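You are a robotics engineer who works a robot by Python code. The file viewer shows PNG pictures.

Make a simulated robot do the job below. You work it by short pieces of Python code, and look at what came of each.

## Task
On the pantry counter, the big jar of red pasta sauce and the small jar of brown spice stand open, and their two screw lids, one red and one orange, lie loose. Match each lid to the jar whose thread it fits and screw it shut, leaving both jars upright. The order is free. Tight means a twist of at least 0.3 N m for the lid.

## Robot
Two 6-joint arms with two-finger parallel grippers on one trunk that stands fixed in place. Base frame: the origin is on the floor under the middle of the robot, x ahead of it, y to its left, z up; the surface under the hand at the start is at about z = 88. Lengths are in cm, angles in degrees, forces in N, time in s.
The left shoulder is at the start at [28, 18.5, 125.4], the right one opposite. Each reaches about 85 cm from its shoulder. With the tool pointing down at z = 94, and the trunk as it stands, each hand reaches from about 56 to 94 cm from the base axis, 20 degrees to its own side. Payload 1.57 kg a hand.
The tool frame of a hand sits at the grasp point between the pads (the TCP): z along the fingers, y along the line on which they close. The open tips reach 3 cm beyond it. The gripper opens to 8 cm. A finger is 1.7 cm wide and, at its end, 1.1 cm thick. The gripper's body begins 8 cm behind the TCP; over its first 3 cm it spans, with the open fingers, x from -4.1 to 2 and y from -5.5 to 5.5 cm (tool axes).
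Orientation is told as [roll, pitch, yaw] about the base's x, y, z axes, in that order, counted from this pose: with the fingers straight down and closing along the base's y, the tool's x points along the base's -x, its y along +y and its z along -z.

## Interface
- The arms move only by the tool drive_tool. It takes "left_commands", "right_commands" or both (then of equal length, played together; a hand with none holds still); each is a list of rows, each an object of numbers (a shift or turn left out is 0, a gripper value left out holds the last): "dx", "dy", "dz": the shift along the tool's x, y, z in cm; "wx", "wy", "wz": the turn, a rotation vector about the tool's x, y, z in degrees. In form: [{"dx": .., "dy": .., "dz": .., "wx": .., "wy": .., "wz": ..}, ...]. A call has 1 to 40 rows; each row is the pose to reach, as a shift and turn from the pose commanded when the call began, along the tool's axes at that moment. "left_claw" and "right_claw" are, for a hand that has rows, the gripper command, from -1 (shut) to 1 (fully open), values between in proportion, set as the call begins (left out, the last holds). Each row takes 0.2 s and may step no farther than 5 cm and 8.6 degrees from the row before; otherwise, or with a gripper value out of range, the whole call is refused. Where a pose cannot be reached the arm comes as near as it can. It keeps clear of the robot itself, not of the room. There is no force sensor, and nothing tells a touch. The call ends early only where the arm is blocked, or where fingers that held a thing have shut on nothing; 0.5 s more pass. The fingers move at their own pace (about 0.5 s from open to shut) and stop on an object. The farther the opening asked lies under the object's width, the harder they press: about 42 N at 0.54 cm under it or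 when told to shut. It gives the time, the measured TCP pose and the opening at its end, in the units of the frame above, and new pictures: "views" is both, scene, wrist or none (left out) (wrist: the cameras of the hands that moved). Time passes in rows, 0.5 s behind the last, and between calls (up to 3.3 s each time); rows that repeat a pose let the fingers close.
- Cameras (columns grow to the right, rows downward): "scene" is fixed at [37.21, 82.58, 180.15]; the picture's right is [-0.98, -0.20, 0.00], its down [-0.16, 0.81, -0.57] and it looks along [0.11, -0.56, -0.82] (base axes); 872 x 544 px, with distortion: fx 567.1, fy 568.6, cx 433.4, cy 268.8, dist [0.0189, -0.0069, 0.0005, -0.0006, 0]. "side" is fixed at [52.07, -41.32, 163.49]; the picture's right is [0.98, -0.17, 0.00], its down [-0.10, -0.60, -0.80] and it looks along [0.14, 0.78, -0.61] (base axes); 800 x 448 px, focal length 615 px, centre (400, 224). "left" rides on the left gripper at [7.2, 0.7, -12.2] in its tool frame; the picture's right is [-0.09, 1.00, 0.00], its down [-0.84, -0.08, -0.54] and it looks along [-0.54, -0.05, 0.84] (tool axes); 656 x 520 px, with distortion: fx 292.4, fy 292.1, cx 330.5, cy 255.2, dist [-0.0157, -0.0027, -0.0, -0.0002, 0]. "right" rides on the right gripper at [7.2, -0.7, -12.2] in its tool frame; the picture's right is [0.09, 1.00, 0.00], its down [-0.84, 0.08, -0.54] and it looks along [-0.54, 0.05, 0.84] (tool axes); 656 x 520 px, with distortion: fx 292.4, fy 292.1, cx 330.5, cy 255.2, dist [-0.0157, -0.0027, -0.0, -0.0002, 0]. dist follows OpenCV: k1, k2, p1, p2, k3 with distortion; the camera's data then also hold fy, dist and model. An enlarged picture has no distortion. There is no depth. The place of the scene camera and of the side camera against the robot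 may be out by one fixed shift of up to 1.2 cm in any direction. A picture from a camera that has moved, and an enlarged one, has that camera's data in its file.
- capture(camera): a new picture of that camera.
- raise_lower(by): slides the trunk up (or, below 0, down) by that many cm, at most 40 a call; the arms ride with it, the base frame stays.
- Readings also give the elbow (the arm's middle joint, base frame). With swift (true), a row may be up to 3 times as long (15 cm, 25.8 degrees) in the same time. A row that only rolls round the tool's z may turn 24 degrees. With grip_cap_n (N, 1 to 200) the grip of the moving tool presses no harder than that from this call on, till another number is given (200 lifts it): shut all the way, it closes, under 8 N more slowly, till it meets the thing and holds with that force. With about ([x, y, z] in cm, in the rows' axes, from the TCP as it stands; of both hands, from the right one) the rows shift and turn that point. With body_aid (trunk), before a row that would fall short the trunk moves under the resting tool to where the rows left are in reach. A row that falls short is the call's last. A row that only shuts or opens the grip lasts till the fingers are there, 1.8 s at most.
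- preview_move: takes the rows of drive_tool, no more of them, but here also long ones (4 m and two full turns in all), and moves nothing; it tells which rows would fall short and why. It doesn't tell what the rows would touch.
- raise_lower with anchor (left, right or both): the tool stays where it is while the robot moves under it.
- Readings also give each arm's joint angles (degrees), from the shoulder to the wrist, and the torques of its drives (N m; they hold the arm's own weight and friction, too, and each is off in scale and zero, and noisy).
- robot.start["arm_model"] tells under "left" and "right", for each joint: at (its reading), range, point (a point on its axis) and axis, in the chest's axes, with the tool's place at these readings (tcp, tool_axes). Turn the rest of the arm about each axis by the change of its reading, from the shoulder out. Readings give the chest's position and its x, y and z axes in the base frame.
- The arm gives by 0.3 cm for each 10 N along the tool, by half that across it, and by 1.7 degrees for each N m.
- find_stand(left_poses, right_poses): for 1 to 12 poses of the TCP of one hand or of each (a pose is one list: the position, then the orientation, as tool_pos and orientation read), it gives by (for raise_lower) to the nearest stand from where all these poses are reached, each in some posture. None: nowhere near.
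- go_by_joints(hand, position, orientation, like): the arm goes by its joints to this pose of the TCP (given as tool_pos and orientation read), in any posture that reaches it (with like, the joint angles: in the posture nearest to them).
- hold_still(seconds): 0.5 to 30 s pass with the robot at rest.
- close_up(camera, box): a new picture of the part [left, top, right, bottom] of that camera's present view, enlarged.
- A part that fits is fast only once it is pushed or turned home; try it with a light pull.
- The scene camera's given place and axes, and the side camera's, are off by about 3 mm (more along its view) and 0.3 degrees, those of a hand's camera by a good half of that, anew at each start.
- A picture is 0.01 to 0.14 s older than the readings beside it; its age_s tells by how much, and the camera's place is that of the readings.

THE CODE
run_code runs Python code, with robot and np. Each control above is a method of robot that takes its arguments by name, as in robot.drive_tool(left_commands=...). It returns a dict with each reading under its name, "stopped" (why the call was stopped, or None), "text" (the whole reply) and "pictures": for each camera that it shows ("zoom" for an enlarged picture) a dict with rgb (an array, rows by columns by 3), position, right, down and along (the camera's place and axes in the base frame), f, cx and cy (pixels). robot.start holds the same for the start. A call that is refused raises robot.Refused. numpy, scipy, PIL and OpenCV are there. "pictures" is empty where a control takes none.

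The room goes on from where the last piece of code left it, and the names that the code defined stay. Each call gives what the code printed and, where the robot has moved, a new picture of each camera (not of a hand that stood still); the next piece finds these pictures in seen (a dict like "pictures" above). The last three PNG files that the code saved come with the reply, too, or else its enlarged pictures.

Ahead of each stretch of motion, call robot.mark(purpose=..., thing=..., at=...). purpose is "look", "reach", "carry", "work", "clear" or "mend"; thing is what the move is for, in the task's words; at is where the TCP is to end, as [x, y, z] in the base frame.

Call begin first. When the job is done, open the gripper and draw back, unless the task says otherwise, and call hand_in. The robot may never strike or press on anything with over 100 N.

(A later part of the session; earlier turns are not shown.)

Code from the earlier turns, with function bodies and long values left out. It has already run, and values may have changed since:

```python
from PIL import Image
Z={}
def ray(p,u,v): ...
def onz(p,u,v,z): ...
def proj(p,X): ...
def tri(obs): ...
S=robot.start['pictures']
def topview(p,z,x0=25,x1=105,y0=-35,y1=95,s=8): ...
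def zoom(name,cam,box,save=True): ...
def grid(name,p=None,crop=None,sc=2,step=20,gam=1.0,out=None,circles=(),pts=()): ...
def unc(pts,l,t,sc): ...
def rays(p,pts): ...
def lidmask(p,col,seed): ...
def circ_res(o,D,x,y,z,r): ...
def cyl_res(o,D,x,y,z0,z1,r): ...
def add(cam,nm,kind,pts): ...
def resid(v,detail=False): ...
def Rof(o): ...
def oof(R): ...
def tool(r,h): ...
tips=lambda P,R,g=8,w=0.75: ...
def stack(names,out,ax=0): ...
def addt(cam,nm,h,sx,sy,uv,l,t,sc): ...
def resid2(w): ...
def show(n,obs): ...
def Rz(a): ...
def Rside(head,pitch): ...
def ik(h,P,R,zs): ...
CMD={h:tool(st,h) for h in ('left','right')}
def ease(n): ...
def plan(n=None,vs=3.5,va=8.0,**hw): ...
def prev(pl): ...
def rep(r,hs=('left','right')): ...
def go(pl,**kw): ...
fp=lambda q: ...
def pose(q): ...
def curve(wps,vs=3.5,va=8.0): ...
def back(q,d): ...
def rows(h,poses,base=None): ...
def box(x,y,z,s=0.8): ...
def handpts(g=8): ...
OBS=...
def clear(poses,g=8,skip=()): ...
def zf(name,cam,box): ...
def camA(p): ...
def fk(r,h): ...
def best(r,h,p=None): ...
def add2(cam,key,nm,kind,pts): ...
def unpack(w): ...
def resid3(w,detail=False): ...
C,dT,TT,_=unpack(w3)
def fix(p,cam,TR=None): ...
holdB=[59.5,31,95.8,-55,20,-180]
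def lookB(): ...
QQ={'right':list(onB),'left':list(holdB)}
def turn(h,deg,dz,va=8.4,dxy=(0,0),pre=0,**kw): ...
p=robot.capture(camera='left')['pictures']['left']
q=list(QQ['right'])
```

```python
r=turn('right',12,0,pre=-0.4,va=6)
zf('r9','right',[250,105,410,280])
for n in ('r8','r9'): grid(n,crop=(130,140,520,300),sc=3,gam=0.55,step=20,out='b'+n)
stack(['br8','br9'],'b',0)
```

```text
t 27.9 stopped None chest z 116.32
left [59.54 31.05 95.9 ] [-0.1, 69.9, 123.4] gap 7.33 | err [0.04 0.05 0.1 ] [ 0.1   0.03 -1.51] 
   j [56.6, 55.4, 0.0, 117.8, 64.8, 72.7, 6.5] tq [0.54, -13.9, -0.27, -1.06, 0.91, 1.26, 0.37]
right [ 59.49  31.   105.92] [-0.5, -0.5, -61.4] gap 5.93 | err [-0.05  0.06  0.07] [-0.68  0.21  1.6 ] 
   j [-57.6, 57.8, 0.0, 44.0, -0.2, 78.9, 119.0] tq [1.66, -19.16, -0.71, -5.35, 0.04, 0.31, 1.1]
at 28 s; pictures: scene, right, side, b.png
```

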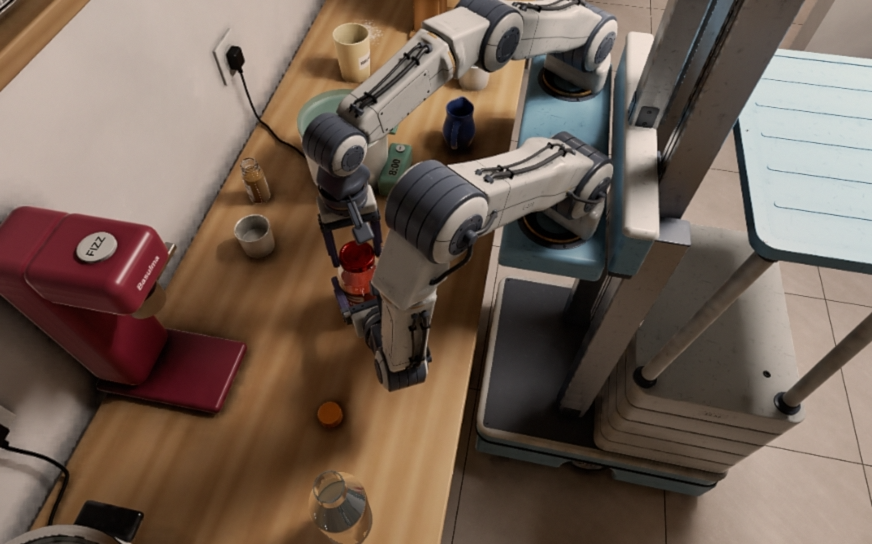

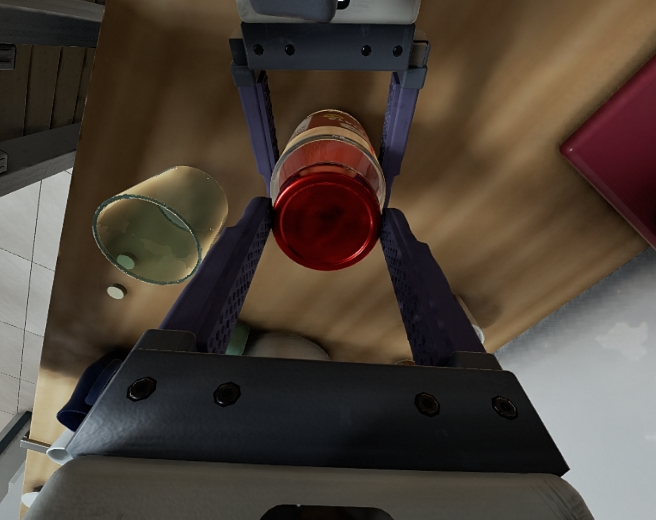

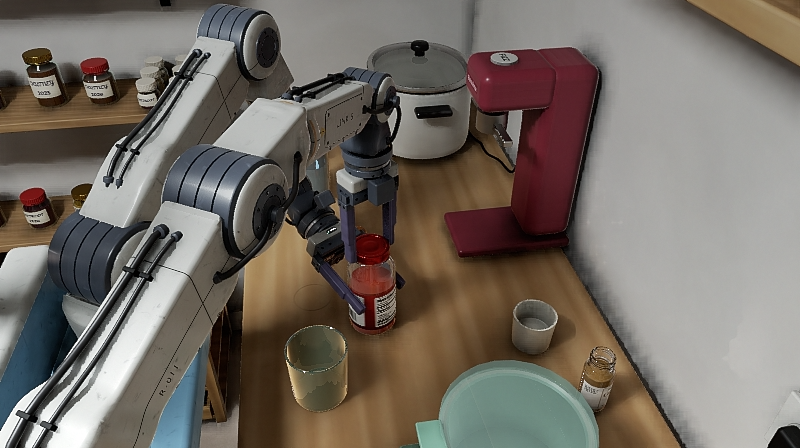

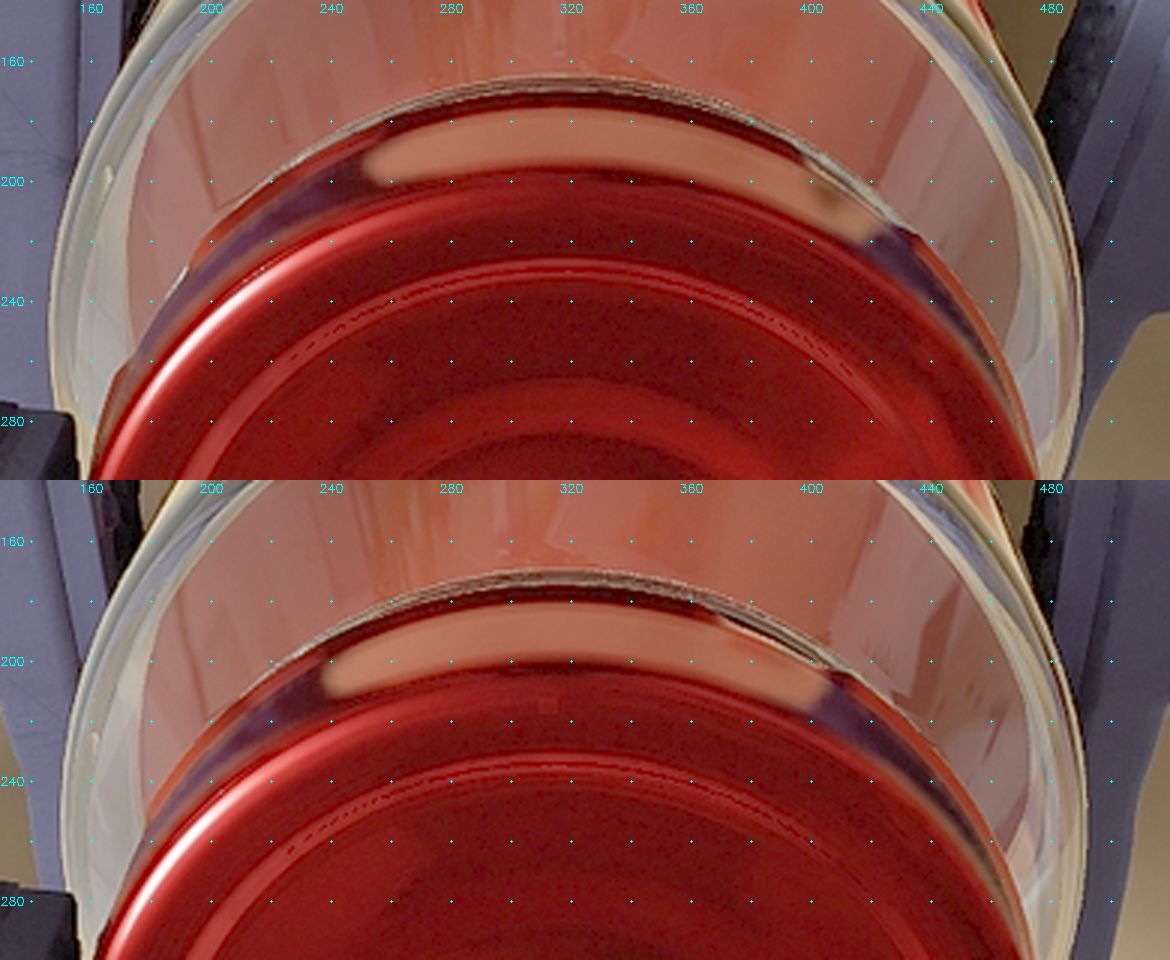

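```python
F={k:fix(S[k],k) for k in ('scene','side')}; F['right']=fix(S['right'],'right',TT['right0'])
def onx(p,u,v,x):
    o,d=ray(p,u,v); return (o+d*(x-o[0])/d[0]).round(1)
print('wall foot',onz(fix(Z['r_small'],'right',TT['right0']),450,373,88),onz(fix(Z['si_small'],'side'),600,218,88),onz(fix(Z['sc_small'],'scene'),210,283,88))
print('plug',onx(F['scene'],235,57,96),'cord',onz(F['scene'],262,122,88.3),onz(F['scene'],302,154,88.3))
print('shelf/frame',onx(F['scene'],0,92,98),onx(F['scene'],92,0,98),onx(F['side'],690,0,98),onx(F['side'],799,75,98))
OBS['small']=(88.76,9.38,2.18,98)
for roll in (0,180):
  for head in (-12,-16,-20,-24):
    for pitch in (20,25):
        g=[88.76,9.38,93,head,pitch,roll]; u=np.array([np.cos(np.radians(head)),np.sin(np.radians(head))])
        h2=[*(np.array(g[:2])-3.7*u),*g[2:]]
        print(roll,head,pitch,clear([pose(back(g,8)),pose(back(g,4)),pose(g),pose(h2)],7.2,('small',)),ik('right',*pose(g),116.3)['j'])
```

```text
wall foot [97.73200727 15.89637944 88.        ] [97.78932764 12.35514394 88.        ] [97.79047417  6.63101057 88.        ]
plug [ 96.   -9.1 108.6] cord [ 96.8922812  -12.83724354  88.3       ] [84.12778006 -4.53823701 88.3       ]
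shelf/frame [ 98.   37.9 135.5] [ 98.   17.4 135.3] [ 98.   25.8 140.3] [ 98.    6.3 139.3]
0 -12 20 {'cooker': (0.33, 3), 'glass': (4.0, 0), 'cup': (2.63, 2), 'table': (-0.53, 3), 'wall': (5.22, 2)} [-39.0, 72.0, 74.0, -113.0, 52.0, 147.0]
0 -12 25 {'cooker': (0.33, 3), 'cup': (2.67, 2), 'table': (0.71, 2), 'wall': (5.25, 2)} [-38.0, 70.0, 74.0, -108.0, 47.0, 142.0]
0 -16 20 {'cooker': (1.27, 1), 'glass': (4.19, 0), 'cup': (2.02, 2), 'table': (-0.53, 3), 'wall': (4.96, 2)} [-40.0, 74.0, 70.0, -106.0, 54.0, 143.0]
0 -16 25 {'cooker': (1.27, 1), 'cup': (2.1, 2), 'table': (0.71, 2), 'wall': (4.99, 2)} [-39.0, 72.0, 70.0, -101.0, 49.0, 138.0]
0 -20 20 {'cooker': (2.14, 3), 'glass': (4.62, 0), 'cup': (1.46, 2), 'table': (-0.53, 3), 'wall': (4.71, 2)} [-41.0, 76.0, 65.0, -100.0, 56.0, 139.0]
0 -20 25 {'cooker': (2.14, 3), 'cup': (1.59, 2), 'table': (0.71, 2), 'wall': (4.74, 2)} [-40.0, 73.0, 66.0, -95.0, 52.0, 134.0]
0 -24 20 {'cooker': (2.92, 3), 'glass': (5.57, 0), 'cup': (0.83, 2), 'table': (-0.53, 3), 'wall': (4.49, 2)} [-41.0, 78.0, 60.0, -94.0, 59.0, 134.0]
0 -24 25 {'cooker': (2.92, 2), 'cup': (1.17, 2), 'table': (0.71, 2), 'wall': (4.52, 2)} [-41.0, 76.0, 60.0, -89.0, 55.0, 130.0]
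180 -12 20 {'cooker': (0.33, 3), 'glass': (4.02, 0), 'cup': (2.63, 2), 'table': (3.18, 3), 'wall': (5.22, 2)} [-39.0, 72.0, 74.0, -113.0, 52.0, -33.0]
180 -12 25 {'cooker': (0.33, 3), 'cup': (2.67, 2), 'table': (2.96, 2), 'wall': (5.25, 2)} [-38.0, 70.0, 74.0, -108.0, 47.0, -38.0]
180 -16 20 {'cooker': (1.27, 1), 'glass': (4.15, 0), 'cup': (2.02, 2), 'table': (3.18, 3), 'wall': (4.96, 2)} [-40.0, 74.0, 70.0, -106.0, 54.0, -37.0]
180 -16 25 {'cooker': (1.27, 1), 'cup': (2.1, 2), 'table': (2.96, 2), 'wall': (4.99, 2)} [-39.0, 72.0, 70.0, -101.0, 49.0, -42.0]
180 -20 20 {'cooker': (2.14, 3), 'glass': (4.63, 0), 'cup': (1.46, 2), 'table': (3.18, 3), 'wall': (4.71, 2)} [-41.0, 76.0, 65.0, -100.0, 56.0, -41.0]
180 -20 25 {'cooker': (2.14, 3), 'cup': (1.59, 2), 'table': (2.96, 2), 'wall': (4.74, 2)} [-40.0, 73.0, 66.0, -95.0, 52.0, -46.0]
180 -24 20 {'cooker': (2.92, 3), 'glass': (5.54, 0), 'cup': (0.83, 2), 'table': (3.18, 3), 'wall': (4.49, 2)} [-41.0, 78.0, 60.0, -94.0, 59.0, -46.0]
180 -24 25 {'cooker': (2.92, 2), 'cup': (1.17, 2), 'table': (2.96, 2), 'wall': (4.52, 2)} [-41.0, 76.0, 60.0, -89.0, 55.0, -50.0]
at 28 s; pictures: none, as the robot has not moved
```

```python
gS=[88.76,9.38,93.0,-19,27,0]; preS=back(gS,7.5)
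q0=list(QQ['right'])
pr=plan(vs=2.5,right=[q0,[59.7,30.7,110,q0[3]+1,88,0],[70,19,107,-35,52,0],back(gS,11),preS])['right']
pr=[pose(q0)]*2+pr
homeB=[43.2,56.8,95.8,-20,20,-180]
plft=plan(vs=2.3,left=[holdB,[58.7,32.1,97.3,-54,20,-180],[51,44,98.2,-36,20,-180],[44,55.8,97.3,-21,20,-180],homeB])['left']
plft=[pose(holdB)]*5+plft
n=max(len(pr),len(plft)); print(len(pr),len(plft))
pr=[pose(q0)]*2+plan(n=n-2,vs=2.5,right=[q0,[59.7,30.7,110,q0[3]+1,88,0],[70,19,107,-35,52,0],back(gS,11),preS])['right']
pl={'left':plft+[plft[-1]]*(n-len(plft)),'right':pr}
OBS.pop('red',None); OBS['big']=(59.5,31,3.83,104.3)
print(clear(pl['left'],7.4,('big',)),clear(pl['right'][5:],7.2))
H=handpts(7.2)
print([round(float(np.maximum(np.hypot(*((b[0]+H@b[1].T)[:,:2]-a[0][:2]).T)-3.1,(b[0]+H@b[1].T)[:,2]-a[0][2]-8.5).min()),1) for a,b in zip(pl['left'],pl['right'])])
t=prev(pl)['text']; assert t.startswith('every')
assert min(v[0] for v in clear(pl['right'][5:],7.2).values())>1.2
robot.mark(purpose='carry',thing='big jar of red pasta sauce (the right hand lets go and goes on to the small jar)',at=homeB[:3])
r=go(pl,right_claw=0.8)
```

```text
20 21
{'bottle': (5.14, 20), 'table': (5.98, 20)} {'big': (1.4, 8), 'small': (2.93, 15), 'cooker': (1.96, 15), 'glass': (4.95, 11), 'cup': (2.58, 15), 'table': (4.63, 15)}
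[0.5, 0.5, 0.5, 0.8, 2.6, 1.7, 3.5, 6.3, 8.5, 6.8, 6.3, 8.5, 12.7, 14.2, 17.7, 21.2, 24.8, 28.5, 32.2, 34.3, 35.1]
every row is in reach
t 32.8 stopped None chest z 116.32
left [43.17 56.69 95.86] [0.6, 70.2, 160.5] gap 7.33 | err [-0.03 -0.11  0.06] [-0.26 -0.12 -0.06] 
   j [95.8, 61.9, 0.0, 94.3, 58.7, 81.7, 21.7] tq [0.11, -15.96, -0.11, -3.2, 0.74, 1.59, 0.03]
right [82.36 11.52 96.43] [-0.1, -63.0, -19.2] gap 7.24 | err [-0.08 -0.04  0.03] [-0.04  0.01 -0.29] 
   j [-46.0, 63.1, 0.0, 80.7, -92.2, 53.9, 138.3] tq [0.43, -16.98, -0.74, -4.55, -0.65, 0.74, 0.06]
at 33 s; pictures: scene, right, left, side
```

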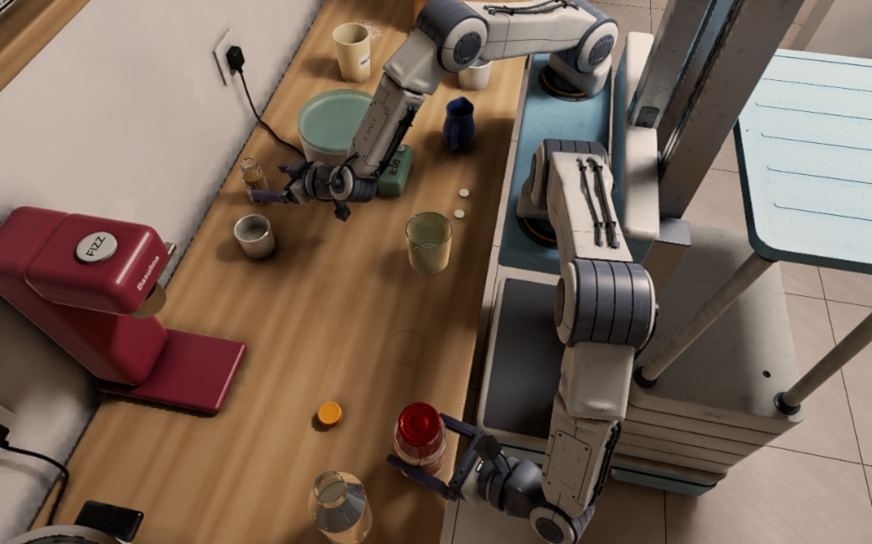

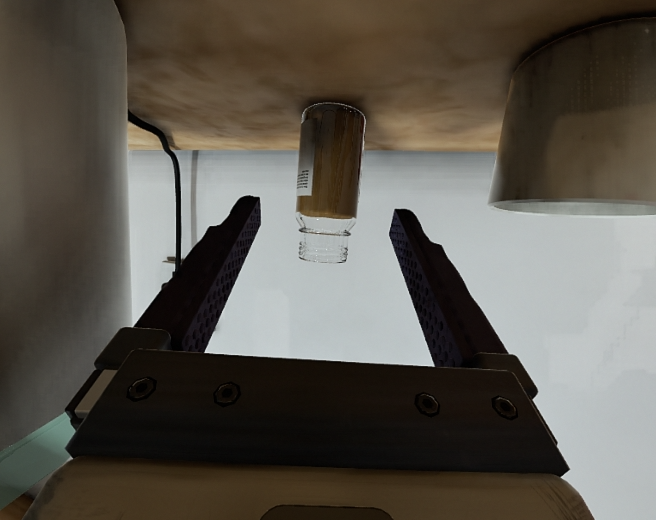

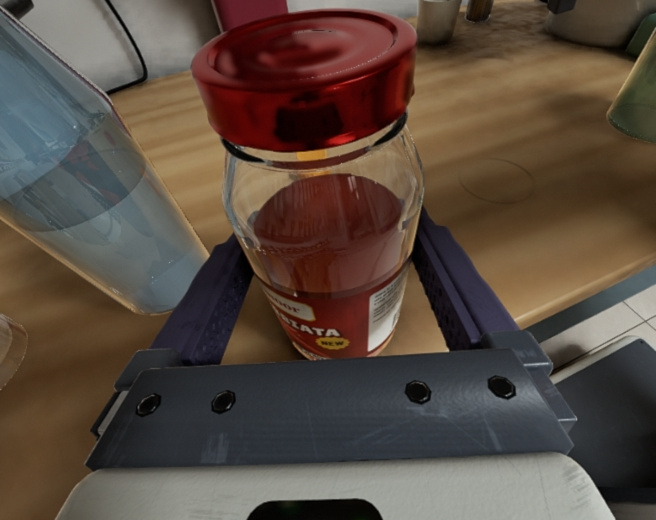

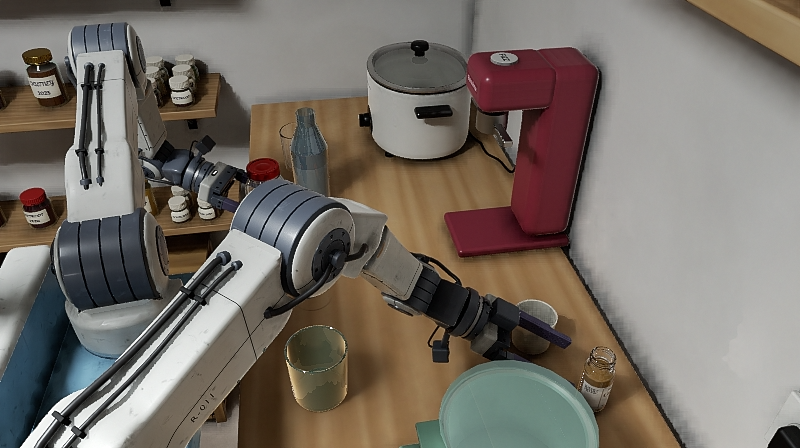

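```python
zf('r10','right',[250,85,410,280]); grid('r10',crop=(150,0,510,521),sc=2,gam=0.8,step=0,circles=[(88.76,9.38,97.92,1.55),(88.76,9.38,88.2,2.18),(88.76,9.38,95,2.18)],out='a')
OBS['big']=(43.23,56.76,3.83,101); OBS['biglid']=(43.23,56.76,3.1,104.2)
gO=[59.47,53.02,91.45,-24,90,-180]; aboveO=[*gO[:2],97,*gO[3:]]
plft=plan(vs=2.8,left=[homeB,[43.2,56.8,100,-20,20.5,-180],[43.7,56.62,106,-20,27,-180],[50.5,54.7,109.5,-21,58,-180],[58.2,53.2,102.5,-23.5,86,-180],aboveO])['left']
plft=[pose(homeB)]*3+plft
print(len(plft),clear(plft),clear(plft[8:]))
pr=plan(n=12,right=[preS,gS])['right']; pr=[pose(preS)]*(len(plft)-len(pr))+pr
print(clear(pr,7.2))
pl={'left':plft,'right':pr}
for P,R in plft[::3]+plft[-1:]: print(P.round(1),ik('left',P,R,116.3))
t=prev(pl)['text']
```

```text
19 {'big': (0.14, 0), 'bottle': (3.93, 10), 'or': (4.66, 18), 'biglid': (0.87, 0), 'table': (5.98, 2)} {'big': (4.87, 0), 'bottle': (3.93, 2), 'or': (4.66, 10), 'biglid': (2.8, 0)}
{'small': (1.42, 18), 'cooker': (1.93, 15), 'cup': (1.83, 18), 'table': (1.22, 18), 'wall': (4.82, 18)}
[43.2 56.8 95.8] {'j': [96.0, 62.0, 94.0, 59.0, 82.0, 22.0], 'D': 47.5, 'W': [23.3, 64.0, 103.5], 'E': [24.9, 49.0, 128.7]}
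[43.2 56.8 96.7] {'j': [96.0, 60.0, 95.0, 59.0, 82.0, 22.0], 'D': 47.2, 'W': [23.3, 64.0, 104.4], 'E': [24.9, 48.7, 129.4]}
[ 43.4  56.7 104. ] {'j': [95.0, 48.0, 100.0, 57.0, 83.0, 29.0], 'D': 45.5, 'W': [24.0, 63.8, 113.0], 'E': [25.6, 45.2, 135.7]}
[ 47.3  55.6 108.8] {'j': [84.0, 31.0, 105.0, 48.0, 68.0, 47.0], 'D': 43.6, 'W': [32.3, 61.1, 124.6], 'E': [30.0, 38.2, 142.8]}
[ 53.1  54.1 108.4] {'j': [66.0, 25.0, 103.0, 27.0, 54.0, 76.0], 'D': 44.3, 'W': [45.3, 57.3, 129.3], 'E': [35.0, 34.3, 144.5]}
[ 58.3  53.2 102.3] {'j': [51.0, 34.0, 97.0, 5.0, 47.0, 103.0], 'D': 46.4, 'W': [56.9, 53.8, 124.8], 'E': [41.6, 35.1, 141.5]}
[59.5 53.  97. ] {'j': [48.0, 41.0, 96.0, -0.0, 42.0, 108.0], 'D': 46.8, 'W': [59.5, 53.0, 119.5], 'E': [44.4, 36.6, 138.6]}
[59.5 53.  97. ] {'j': [48.0, 41.0, 96.0, -0.0, 42.0, 108.0], 'D': 46.8, 'W': [59.5, 53.0, 119.5], 'E': [44.4, 36.6, 138.6]}
every row is in reach
at 33 s; pictures: scene, side, a.png
```

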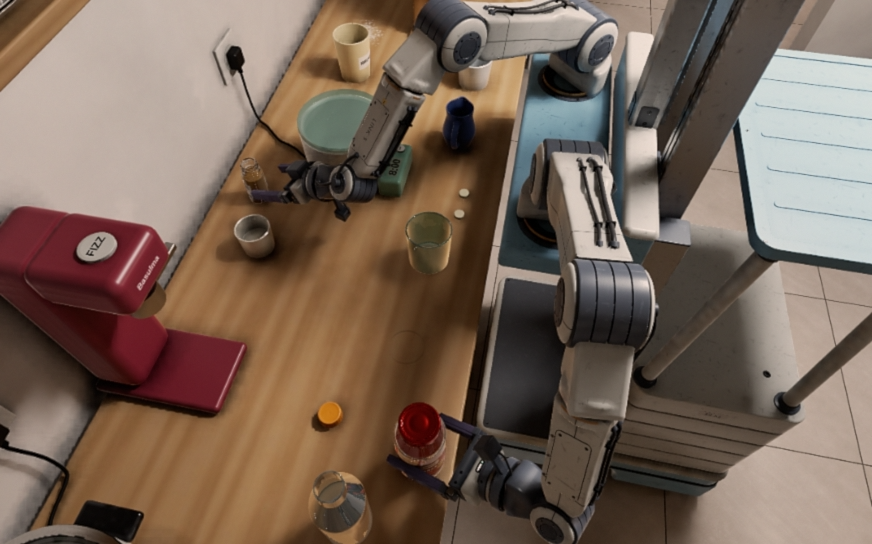

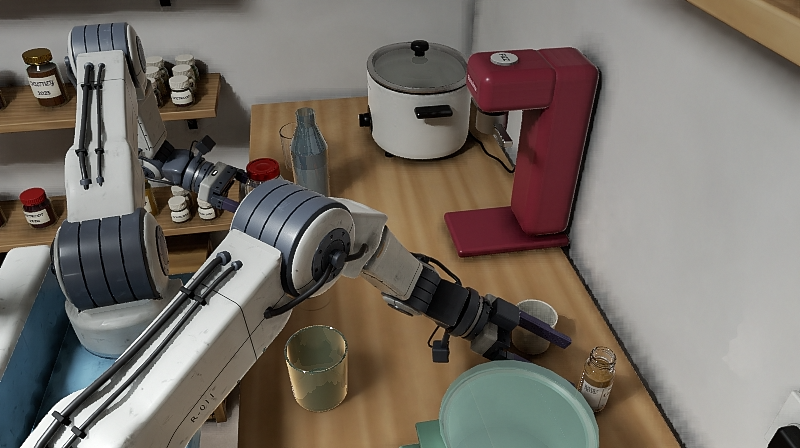

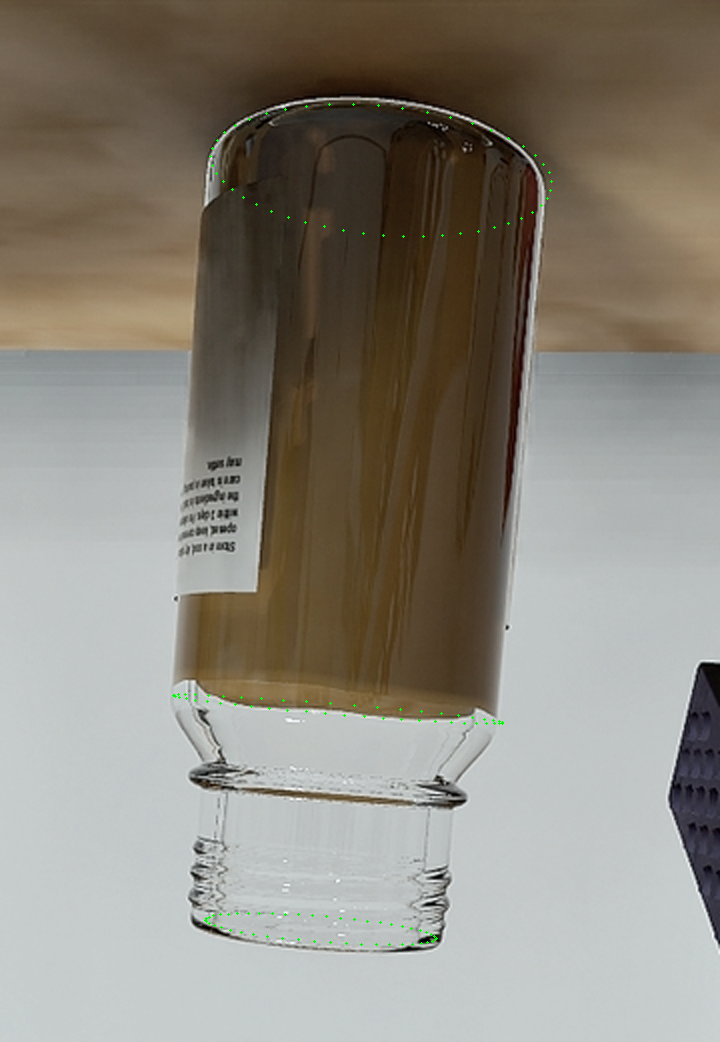

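```python
gS=[88.74,9.33,93.0,-19,27,0]
plft=plan(vs=2.6,left=[homeB,[43.2,56.8,100,-20,20.5,-180],[43.7,56.62,106,-20,27,-180],[50.5,54.7,109.5,-21,58,-180],[58.2,53.2,102.5,-23.5,86,-180],[*gO[:2],95,*gO[3:]],gO])['left']
plft=[pose(homeB)]*3+plft[:-1]+[pose([*gO[:2],gO[2]+0.25,*gO[3:]]),pose(gO)]
pr=plan(n=len(plft),right=[preS,gS])['right']
pl={'left':plft,'right':pr}; print(len(pr),clear(plft[8:]))
t=prev(pl)['text']; assert t.startswith('every')
robot.mark(purpose='reach',thing='orange lid (left hand) and small jar of brown spice (right hand)',at=gO[:3])
r=go(pl,left_claw=1)
zf('l11','left',[260,150,410,280]); grid('l11',sc=1.3,gam=0.8,step=0,circles=[(59.47,53.02,88,1.95),(59.47,53.02,89.7,1.95)],out='a')
print(best(r,'left')[0],best(r,'right')[0])
```

```text
23 {'big': (4.47, 0), 'bottle': (3.94, 2), 'or': (2.02, 12), 'biglid': (2.37, 0), 'table': (0.45, 14)}
every row is in reach
t 37.8 stopped None chest z 116.31
left [59.53 53.   91.49] [0.2, 0.0, 156.0] gap 7.99 | err [ 0.06 -0.02  0.04] [-0.18  0.08 -0.  ] 
   j [47.5, 48.2, 0.0, 96.1, 0.1, 35.8, 108.4] tq [-0.05, -14.1, -0.15, -3.61, 0.0, -0.17, -0.01]
right [88.67  9.22 92.93] [-0.1, -63.0, -19.2] gap 7.24 | err [-0.07 -0.11 -0.07] [-0.04  0.01 -0.29] 
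   j [-39.4, 72.2, 0.0, 67.0, -94.0, 49.6, 133.0] tq [0.1, -18.42, -0.55, -4.59, -0.6, 0.76, 0.13]
[59.5503192  52.96190987 91.48650664] [88.67024879  9.26820046 92.97738131]
at 38 s; pictures: scene, right, left, side, a.png
```

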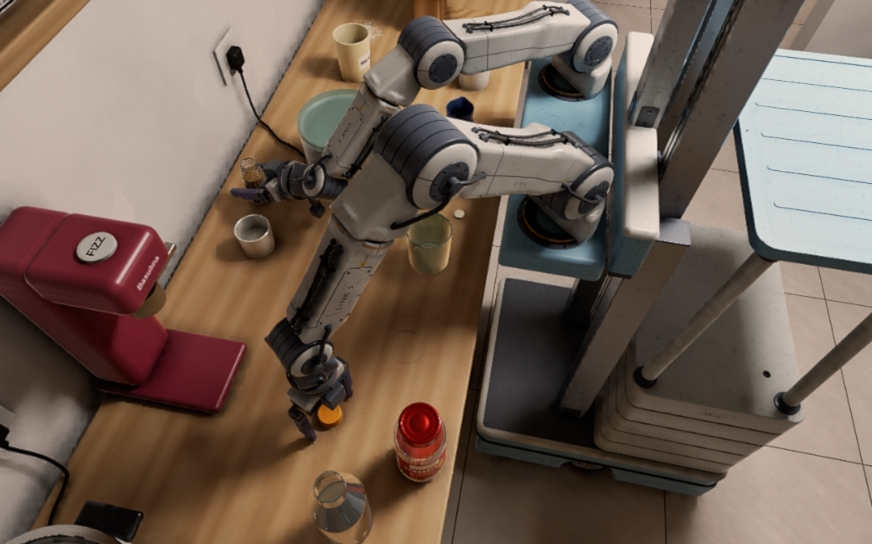

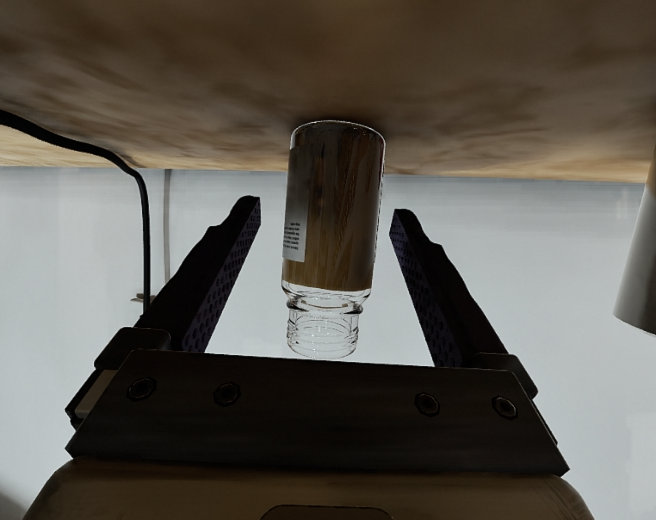

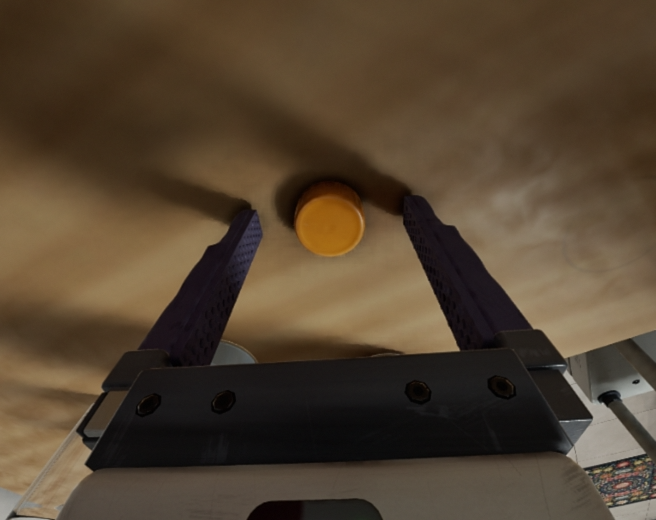

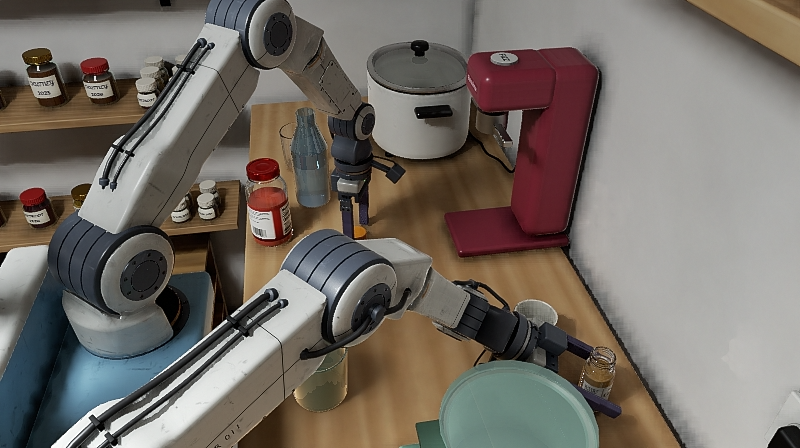

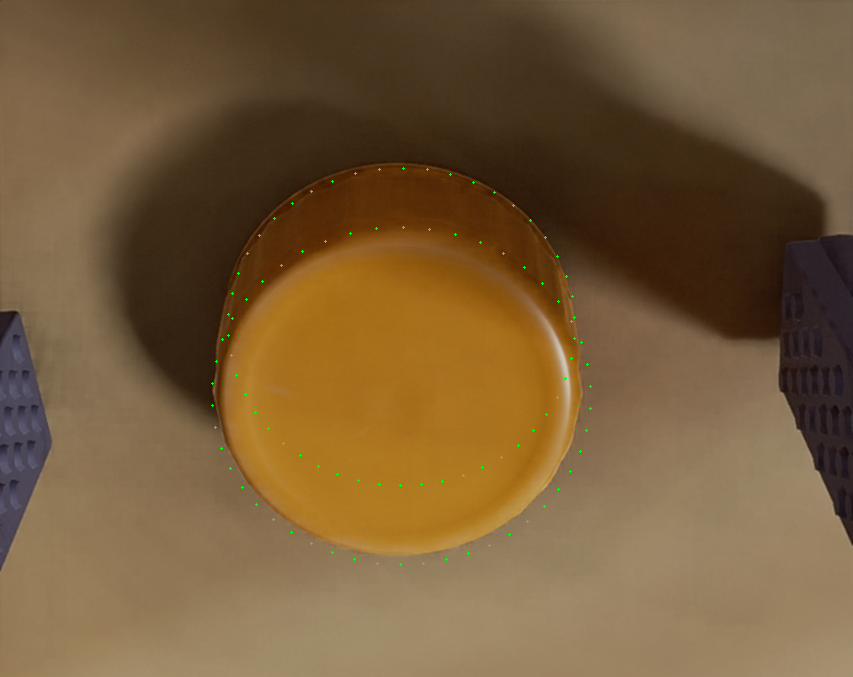

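```python
u=np.array([np.cos(np.radians(-19)),np.sin(np.radians(-19))])
hS=[*(np.array(gS[:2])-3.5*u).round(2).tolist(),*gS[2:]]; overS=[*hS[:2],103.5,-24,90,-180]
plft=plan(vs=3.2,left=[gO,[59.8,51.8,97,-24,90,-180],[65,37,107,-24,90,-180],[78,21,110,-24,90,-180],[85,11.2,106.2,-24,90,-180],overS])['left']
pr=plan(vs=1,right=[gS,[*(np.array(gS[:2])-0.5*u),93.7,*gS[3:]],[*(np.array(gS[:2])-3*u),93.7,*gS[3:]],hS])['right']; pr=pr+[pr[-1]]*(len(plft)-len(pr))
pl={'left':plft,'right':pr}; print(hS,len(pr),clear(plft,4,('or',)),clear(pr,4.3,('small',)))
from scipy.spatial import cKDTree
tr=cKDTree(pr[-1][0]+handpts(4.3)@pr[-1][1].T); print([round(float(tr.query(P+handpts(4)@R.T)[0].min()),1) for P,R in plft])
print(ik('right',*pr[-1],116.3),ik('left',*plft[-1],116.3),ik('left',*pose([*hS[:2],99.8,-24,90,-180]),116.3))
ext=[pose([*hS[:2],99.8,-24-a,90,-180]) for a in (0,110,220,325)]
t=prev({'left':plft+ext,'right':pr+[pr[-1]]*4})['text']
if t.startswith('every'):
    r=go({h:[CMD[h]] for h in CMD},left_claw=-1,right_claw=-1,grip_cap_n=200)
```

```text
[85.43, 10.47, 93.0, -19, 27, 0] 22 {'small': (2.67, 21), 'cooker': (5.81, 21), 'table': (1.47, 0), 'wall': (2.42, 21), 'soda': (5.14, 6)} {'cooker': (1.87, 2), 'cup': (1.99, 0), 'table': (1.22, 6), 'wall': (5.42, 0)}
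[24.2, 23.9, 23.4, 22.2, 20.8, 18.9, 16.8, 14.2, 11.6, 9.1, 6.8, 5.4, 4.2, 3.6, 4.6, 4.5, 4.3, 4.7, 4.9, 4.6, 4.2, 4.2]
{'j': [-43.0, 70.0, 74.0, -95.0, 52.0, 138.0], 'D': 53.9, 'W': [66.5, 17.0, 103.2], 'E': [51.6, 3.3, 124.4]} {'j': [-8.0, 56.0, 52.0, -0.0, 72.0, 164.0], 'D': 58.8, 'W': [85.4, 10.5, 126.0], 'E': [56.9, 14.5, 131.8]} {'j': [-8.0, 58.0, 55.0, -0.0, 67.0, 164.0], 'D': 58.3, 'W': [85.4, 10.5, 122.3], 'E': [57.5, 14.4, 130.6]}
every row is in reach
t 38.8 stopped None chest z 116.31
left [59.53 53.01 91.54] [0.2, 0.0, 156.0] gap 3.82 | err [ 0.06 -0.01  0.09] [-0.18  0.08 -0.  ] 
   j [47.5, 48.2, 0.0, 96.1, 0.1, 35.9, 108.4] tq [-0.23, -14.82, -0.15, -3.6, -0.01, -0.07, -0.03]
right [88.68  9.26 92.93] [-0.3, -62.8, -18.9] gap 4.15 | err [-0.06 -0.07 -0.07] [-0.06  0.23 -0.17] 
   j [-39.4, 72.3, 0.0, 66.9, -93.9, 49.6, 132.7] tq [-0.05, -18.13, -0.55, -4.85, -0.47, 0.67, 0.05]
at 39 s; pictures: scene, right, left, side
```

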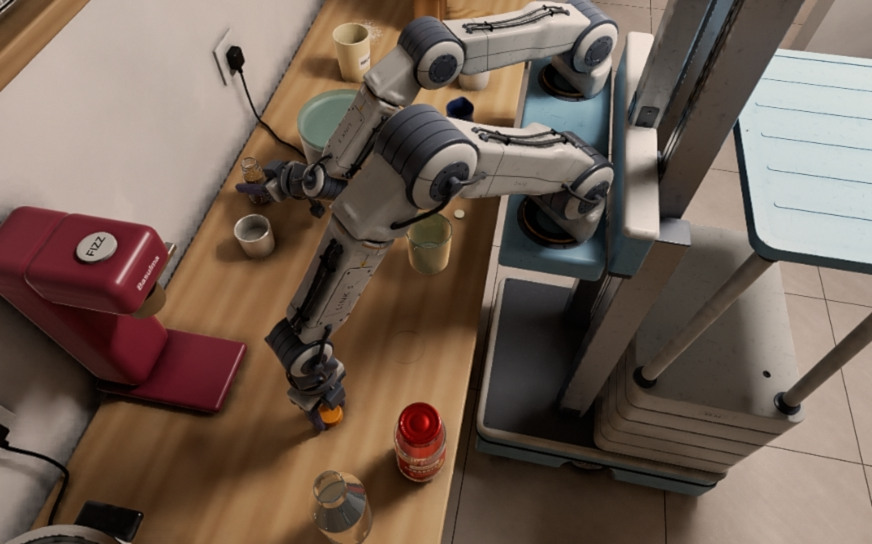

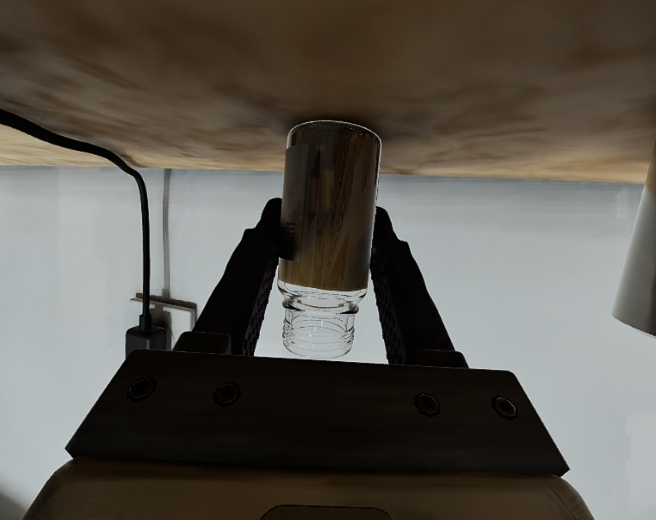

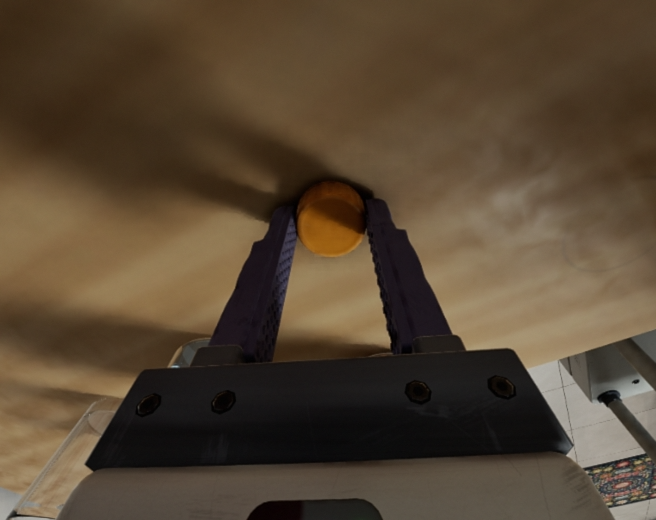

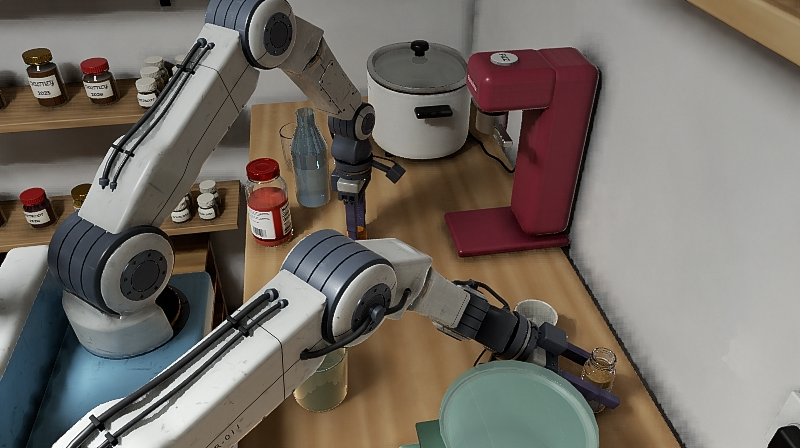

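```python
for nm,rq in (('moved',hS),('stay',gS),('far',[*(np.array(gS[:2])-9*u),*gS[2:]])):
    for dy in (0,-2,-4,-6,-9):
        ex=[pose([hS[0],hS[1]+dy,104,-24+dy,90,-180]),pose([hS[0],hS[1]+dy,101,-24+dy,90,-180])]
        print(nm,dy,end=' '); prev({'left':plft[3::4]+ex,'right':[pose(rq)]*(len(plft[3::4])+2)})
```

```text
moved 0 every row is in reach
moved -2 every row is in reach
moved -4 left hand would fall short: row 6, 7 (row 6: the arm would meet the other arm; short by 0.3 cm and 0.0 degrees; another posture of the arm reaches the last pose; with body_aid the robot looks for a place from which the rows are in reach)
moved -6 left hand would fall short: row 6, 7 (row 6: the arm would meet the other arm; short by 2.3 cm and 2.0 degrees; the last pose is in reach with the trunk moved by -5.0 cm; with body_aid the robot looks for a place from which the rows are in reach)
moved -9 left hand would fall short: row 6, 7 (row 6: the arm would meet the other arm; short by 5.1 cm and 4.0 degrees; no clear posture reaches the last pose from here; it does with the tool turned by [3.0, -15.0, 0.0] degrees about the base axes; with body_aid the robot looks for a place from which the rows are in reach)
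stay 0 every row is in reach
stay -2 every row is in reach
stay -4 every row is in reach
stay -6 left hand would fall short: row 7 (row 7: the arm would meet the other arm; short by 1.5 cm and 0.0 degrees; the last pose is in reach with the trunk moved by -5.0 cm; with body_aid the robot looks for a place from which the rows are in reach)
stay -9 left hand would fall short: row 6, 7 (row 6: the arm would meet the other arm; short by 2.5 cm and 2.0 degrees; no clear posture reaches the last pose from here; it does with the tool turned by [3.0, -15.0, 0.0] degrees about the base axes; with body_aid the robot looks for a place from which the rows are in reach)
far 0 left hand would fall short: row 6, 7 (row 6: the arm would meet the other arm; short by 2.5 cm and 0.0 degrees; another posture of the arm reaches the last pose; with body_aid the robot looks for a place from which the rows are in reach)
far -2 left hand would fall short: row 6, 7 (row 6: the arm would meet the other arm; short by 3.8 cm and 2.0 degrees; another posture of the arm reaches the last pose; with body_aid the robot looks for a place from which the rows are in reach)
far -4 left hand would fall short: row 6, 7 (row 6: the arm would meet the other arm; short by 5.5 cm and 4.0 degrees; another posture of the arm reaches the last pose; with body_aid the robot looks for a place from which the rows are in reach)
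far -6 left hand would fall short: row 6, 7 (row 6: the arm would meet the other arm; short by 7.3 cm and 6.0 degrees; the last pose is in reach with the trunk moved by -5.0 cm; with body_aid the robot looks for a place from which the rows are in reach)
far -9 left hand would fall short: row 6, 7 (row 6: the arm would meet the other arm; short by 10.2 cm and 9.0 degrees; no clear posture reaches the last pose from here; it does with the tool turned by [3.0, -15.0, 0.0] degrees about the base axes; with body_aid the robot looks for a place from which the rows are in reach)
at 39 s; pictures: scene, side
```

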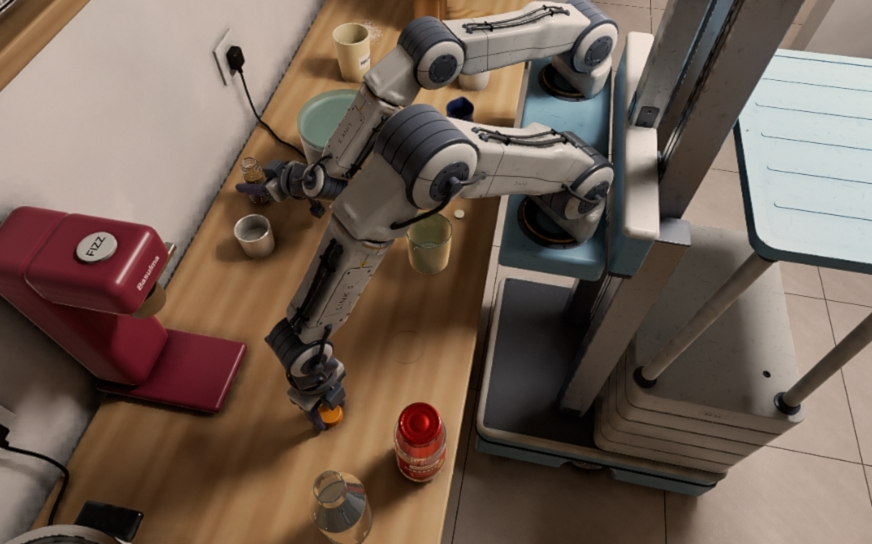

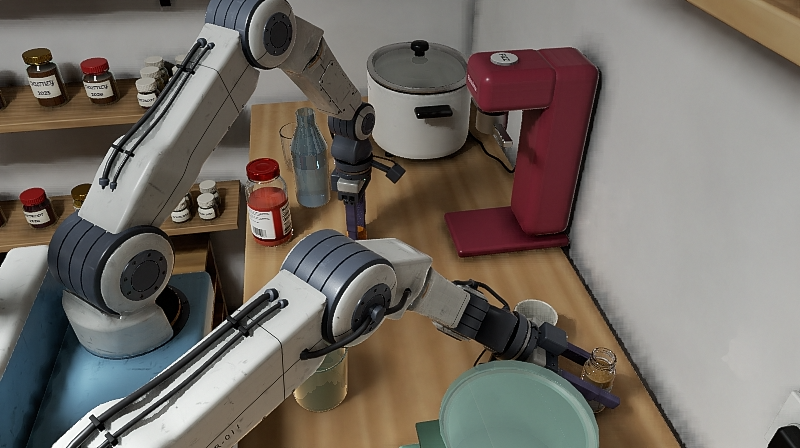

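```python
robot.mark(purpose='carry',thing='orange lid (left hand) and small jar of brown spice (right hand)',at=overS[:3])
r=go(pl)
PR,RR=best(r,'right'); PL,RL=best(r,'left'); print(PR,PL)
lid=[(PL[0],PL[1],PL[2]-3.48,1.95),(PL[0],PL[1],PL[2]-1.8,1.9)]; rim=[(PR[0],PR[1],97.95,1.55)]
def around(cam,X,wd):
    u_,v_=proj(F[cam],X)[0]; return [u_-wd,v_-wd,u_+wd,v_+wd]
bxs={c:around(c,[*hS[:2],98.5],38) for c in ('side','scene')}
zf('si5','side',bxs['side']); grid('si5',crop=(200,0,600,448),sc=2,gam=0.6,step=0,circles=lid+rim,out='a1')
zf('sc5','scene',bxs['scene']); grid('sc5',crop=(260,40,610,488),sc=2,gam=0.6,step=0,circles=lid+rim,out='a2'); stack(['a1','a2'],'a',1)
zf('l12','left',[260,130,410,280]); grid('l12',crop=(100,0,560,521),sc=1.6,gam=0.7,step=0,circles=lid+rim,out='b')
zf('r12','right',[260,260,390,375]); grid('r12',sc=1.3,gam=0.8,step=0,circles=rim,out='c')
```

```text
t 43.7 stopped None chest z 116.31
left [ 85.47  10.37 103.39] [0.2, 0.0, 156.0] gap 3.82 | err [ 0.04 -0.1  -0.11] [-0.18  0.08 -0.  ] 
   j [-8.0, 56.1, 0.0, 52.1, 0.2, 71.9, 163.9] tq [-0.11, -16.93, -0.34, -5.07, 0.02, -0.19, -0.04]
right [85.5  10.34 93.03] [-0.2, -62.8, -19.0] gap 4.15 | err [ 0.07 -0.13  0.03] [-0.02  0.22 -0.18] 
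   j [-42.6, 69.7, 0.0, 73.4, -94.5, 51.8, 137.6] tq [0.16, -18.19, -0.52, -4.91, -0.6, 0.97, 0.08]
[85.42264314 10.34220385 92.96736543] [ 85.50622089  10.38178464 103.45013613]
at 44 s; pictures: scene, right, left, side, a.png, b.png, c.png
```

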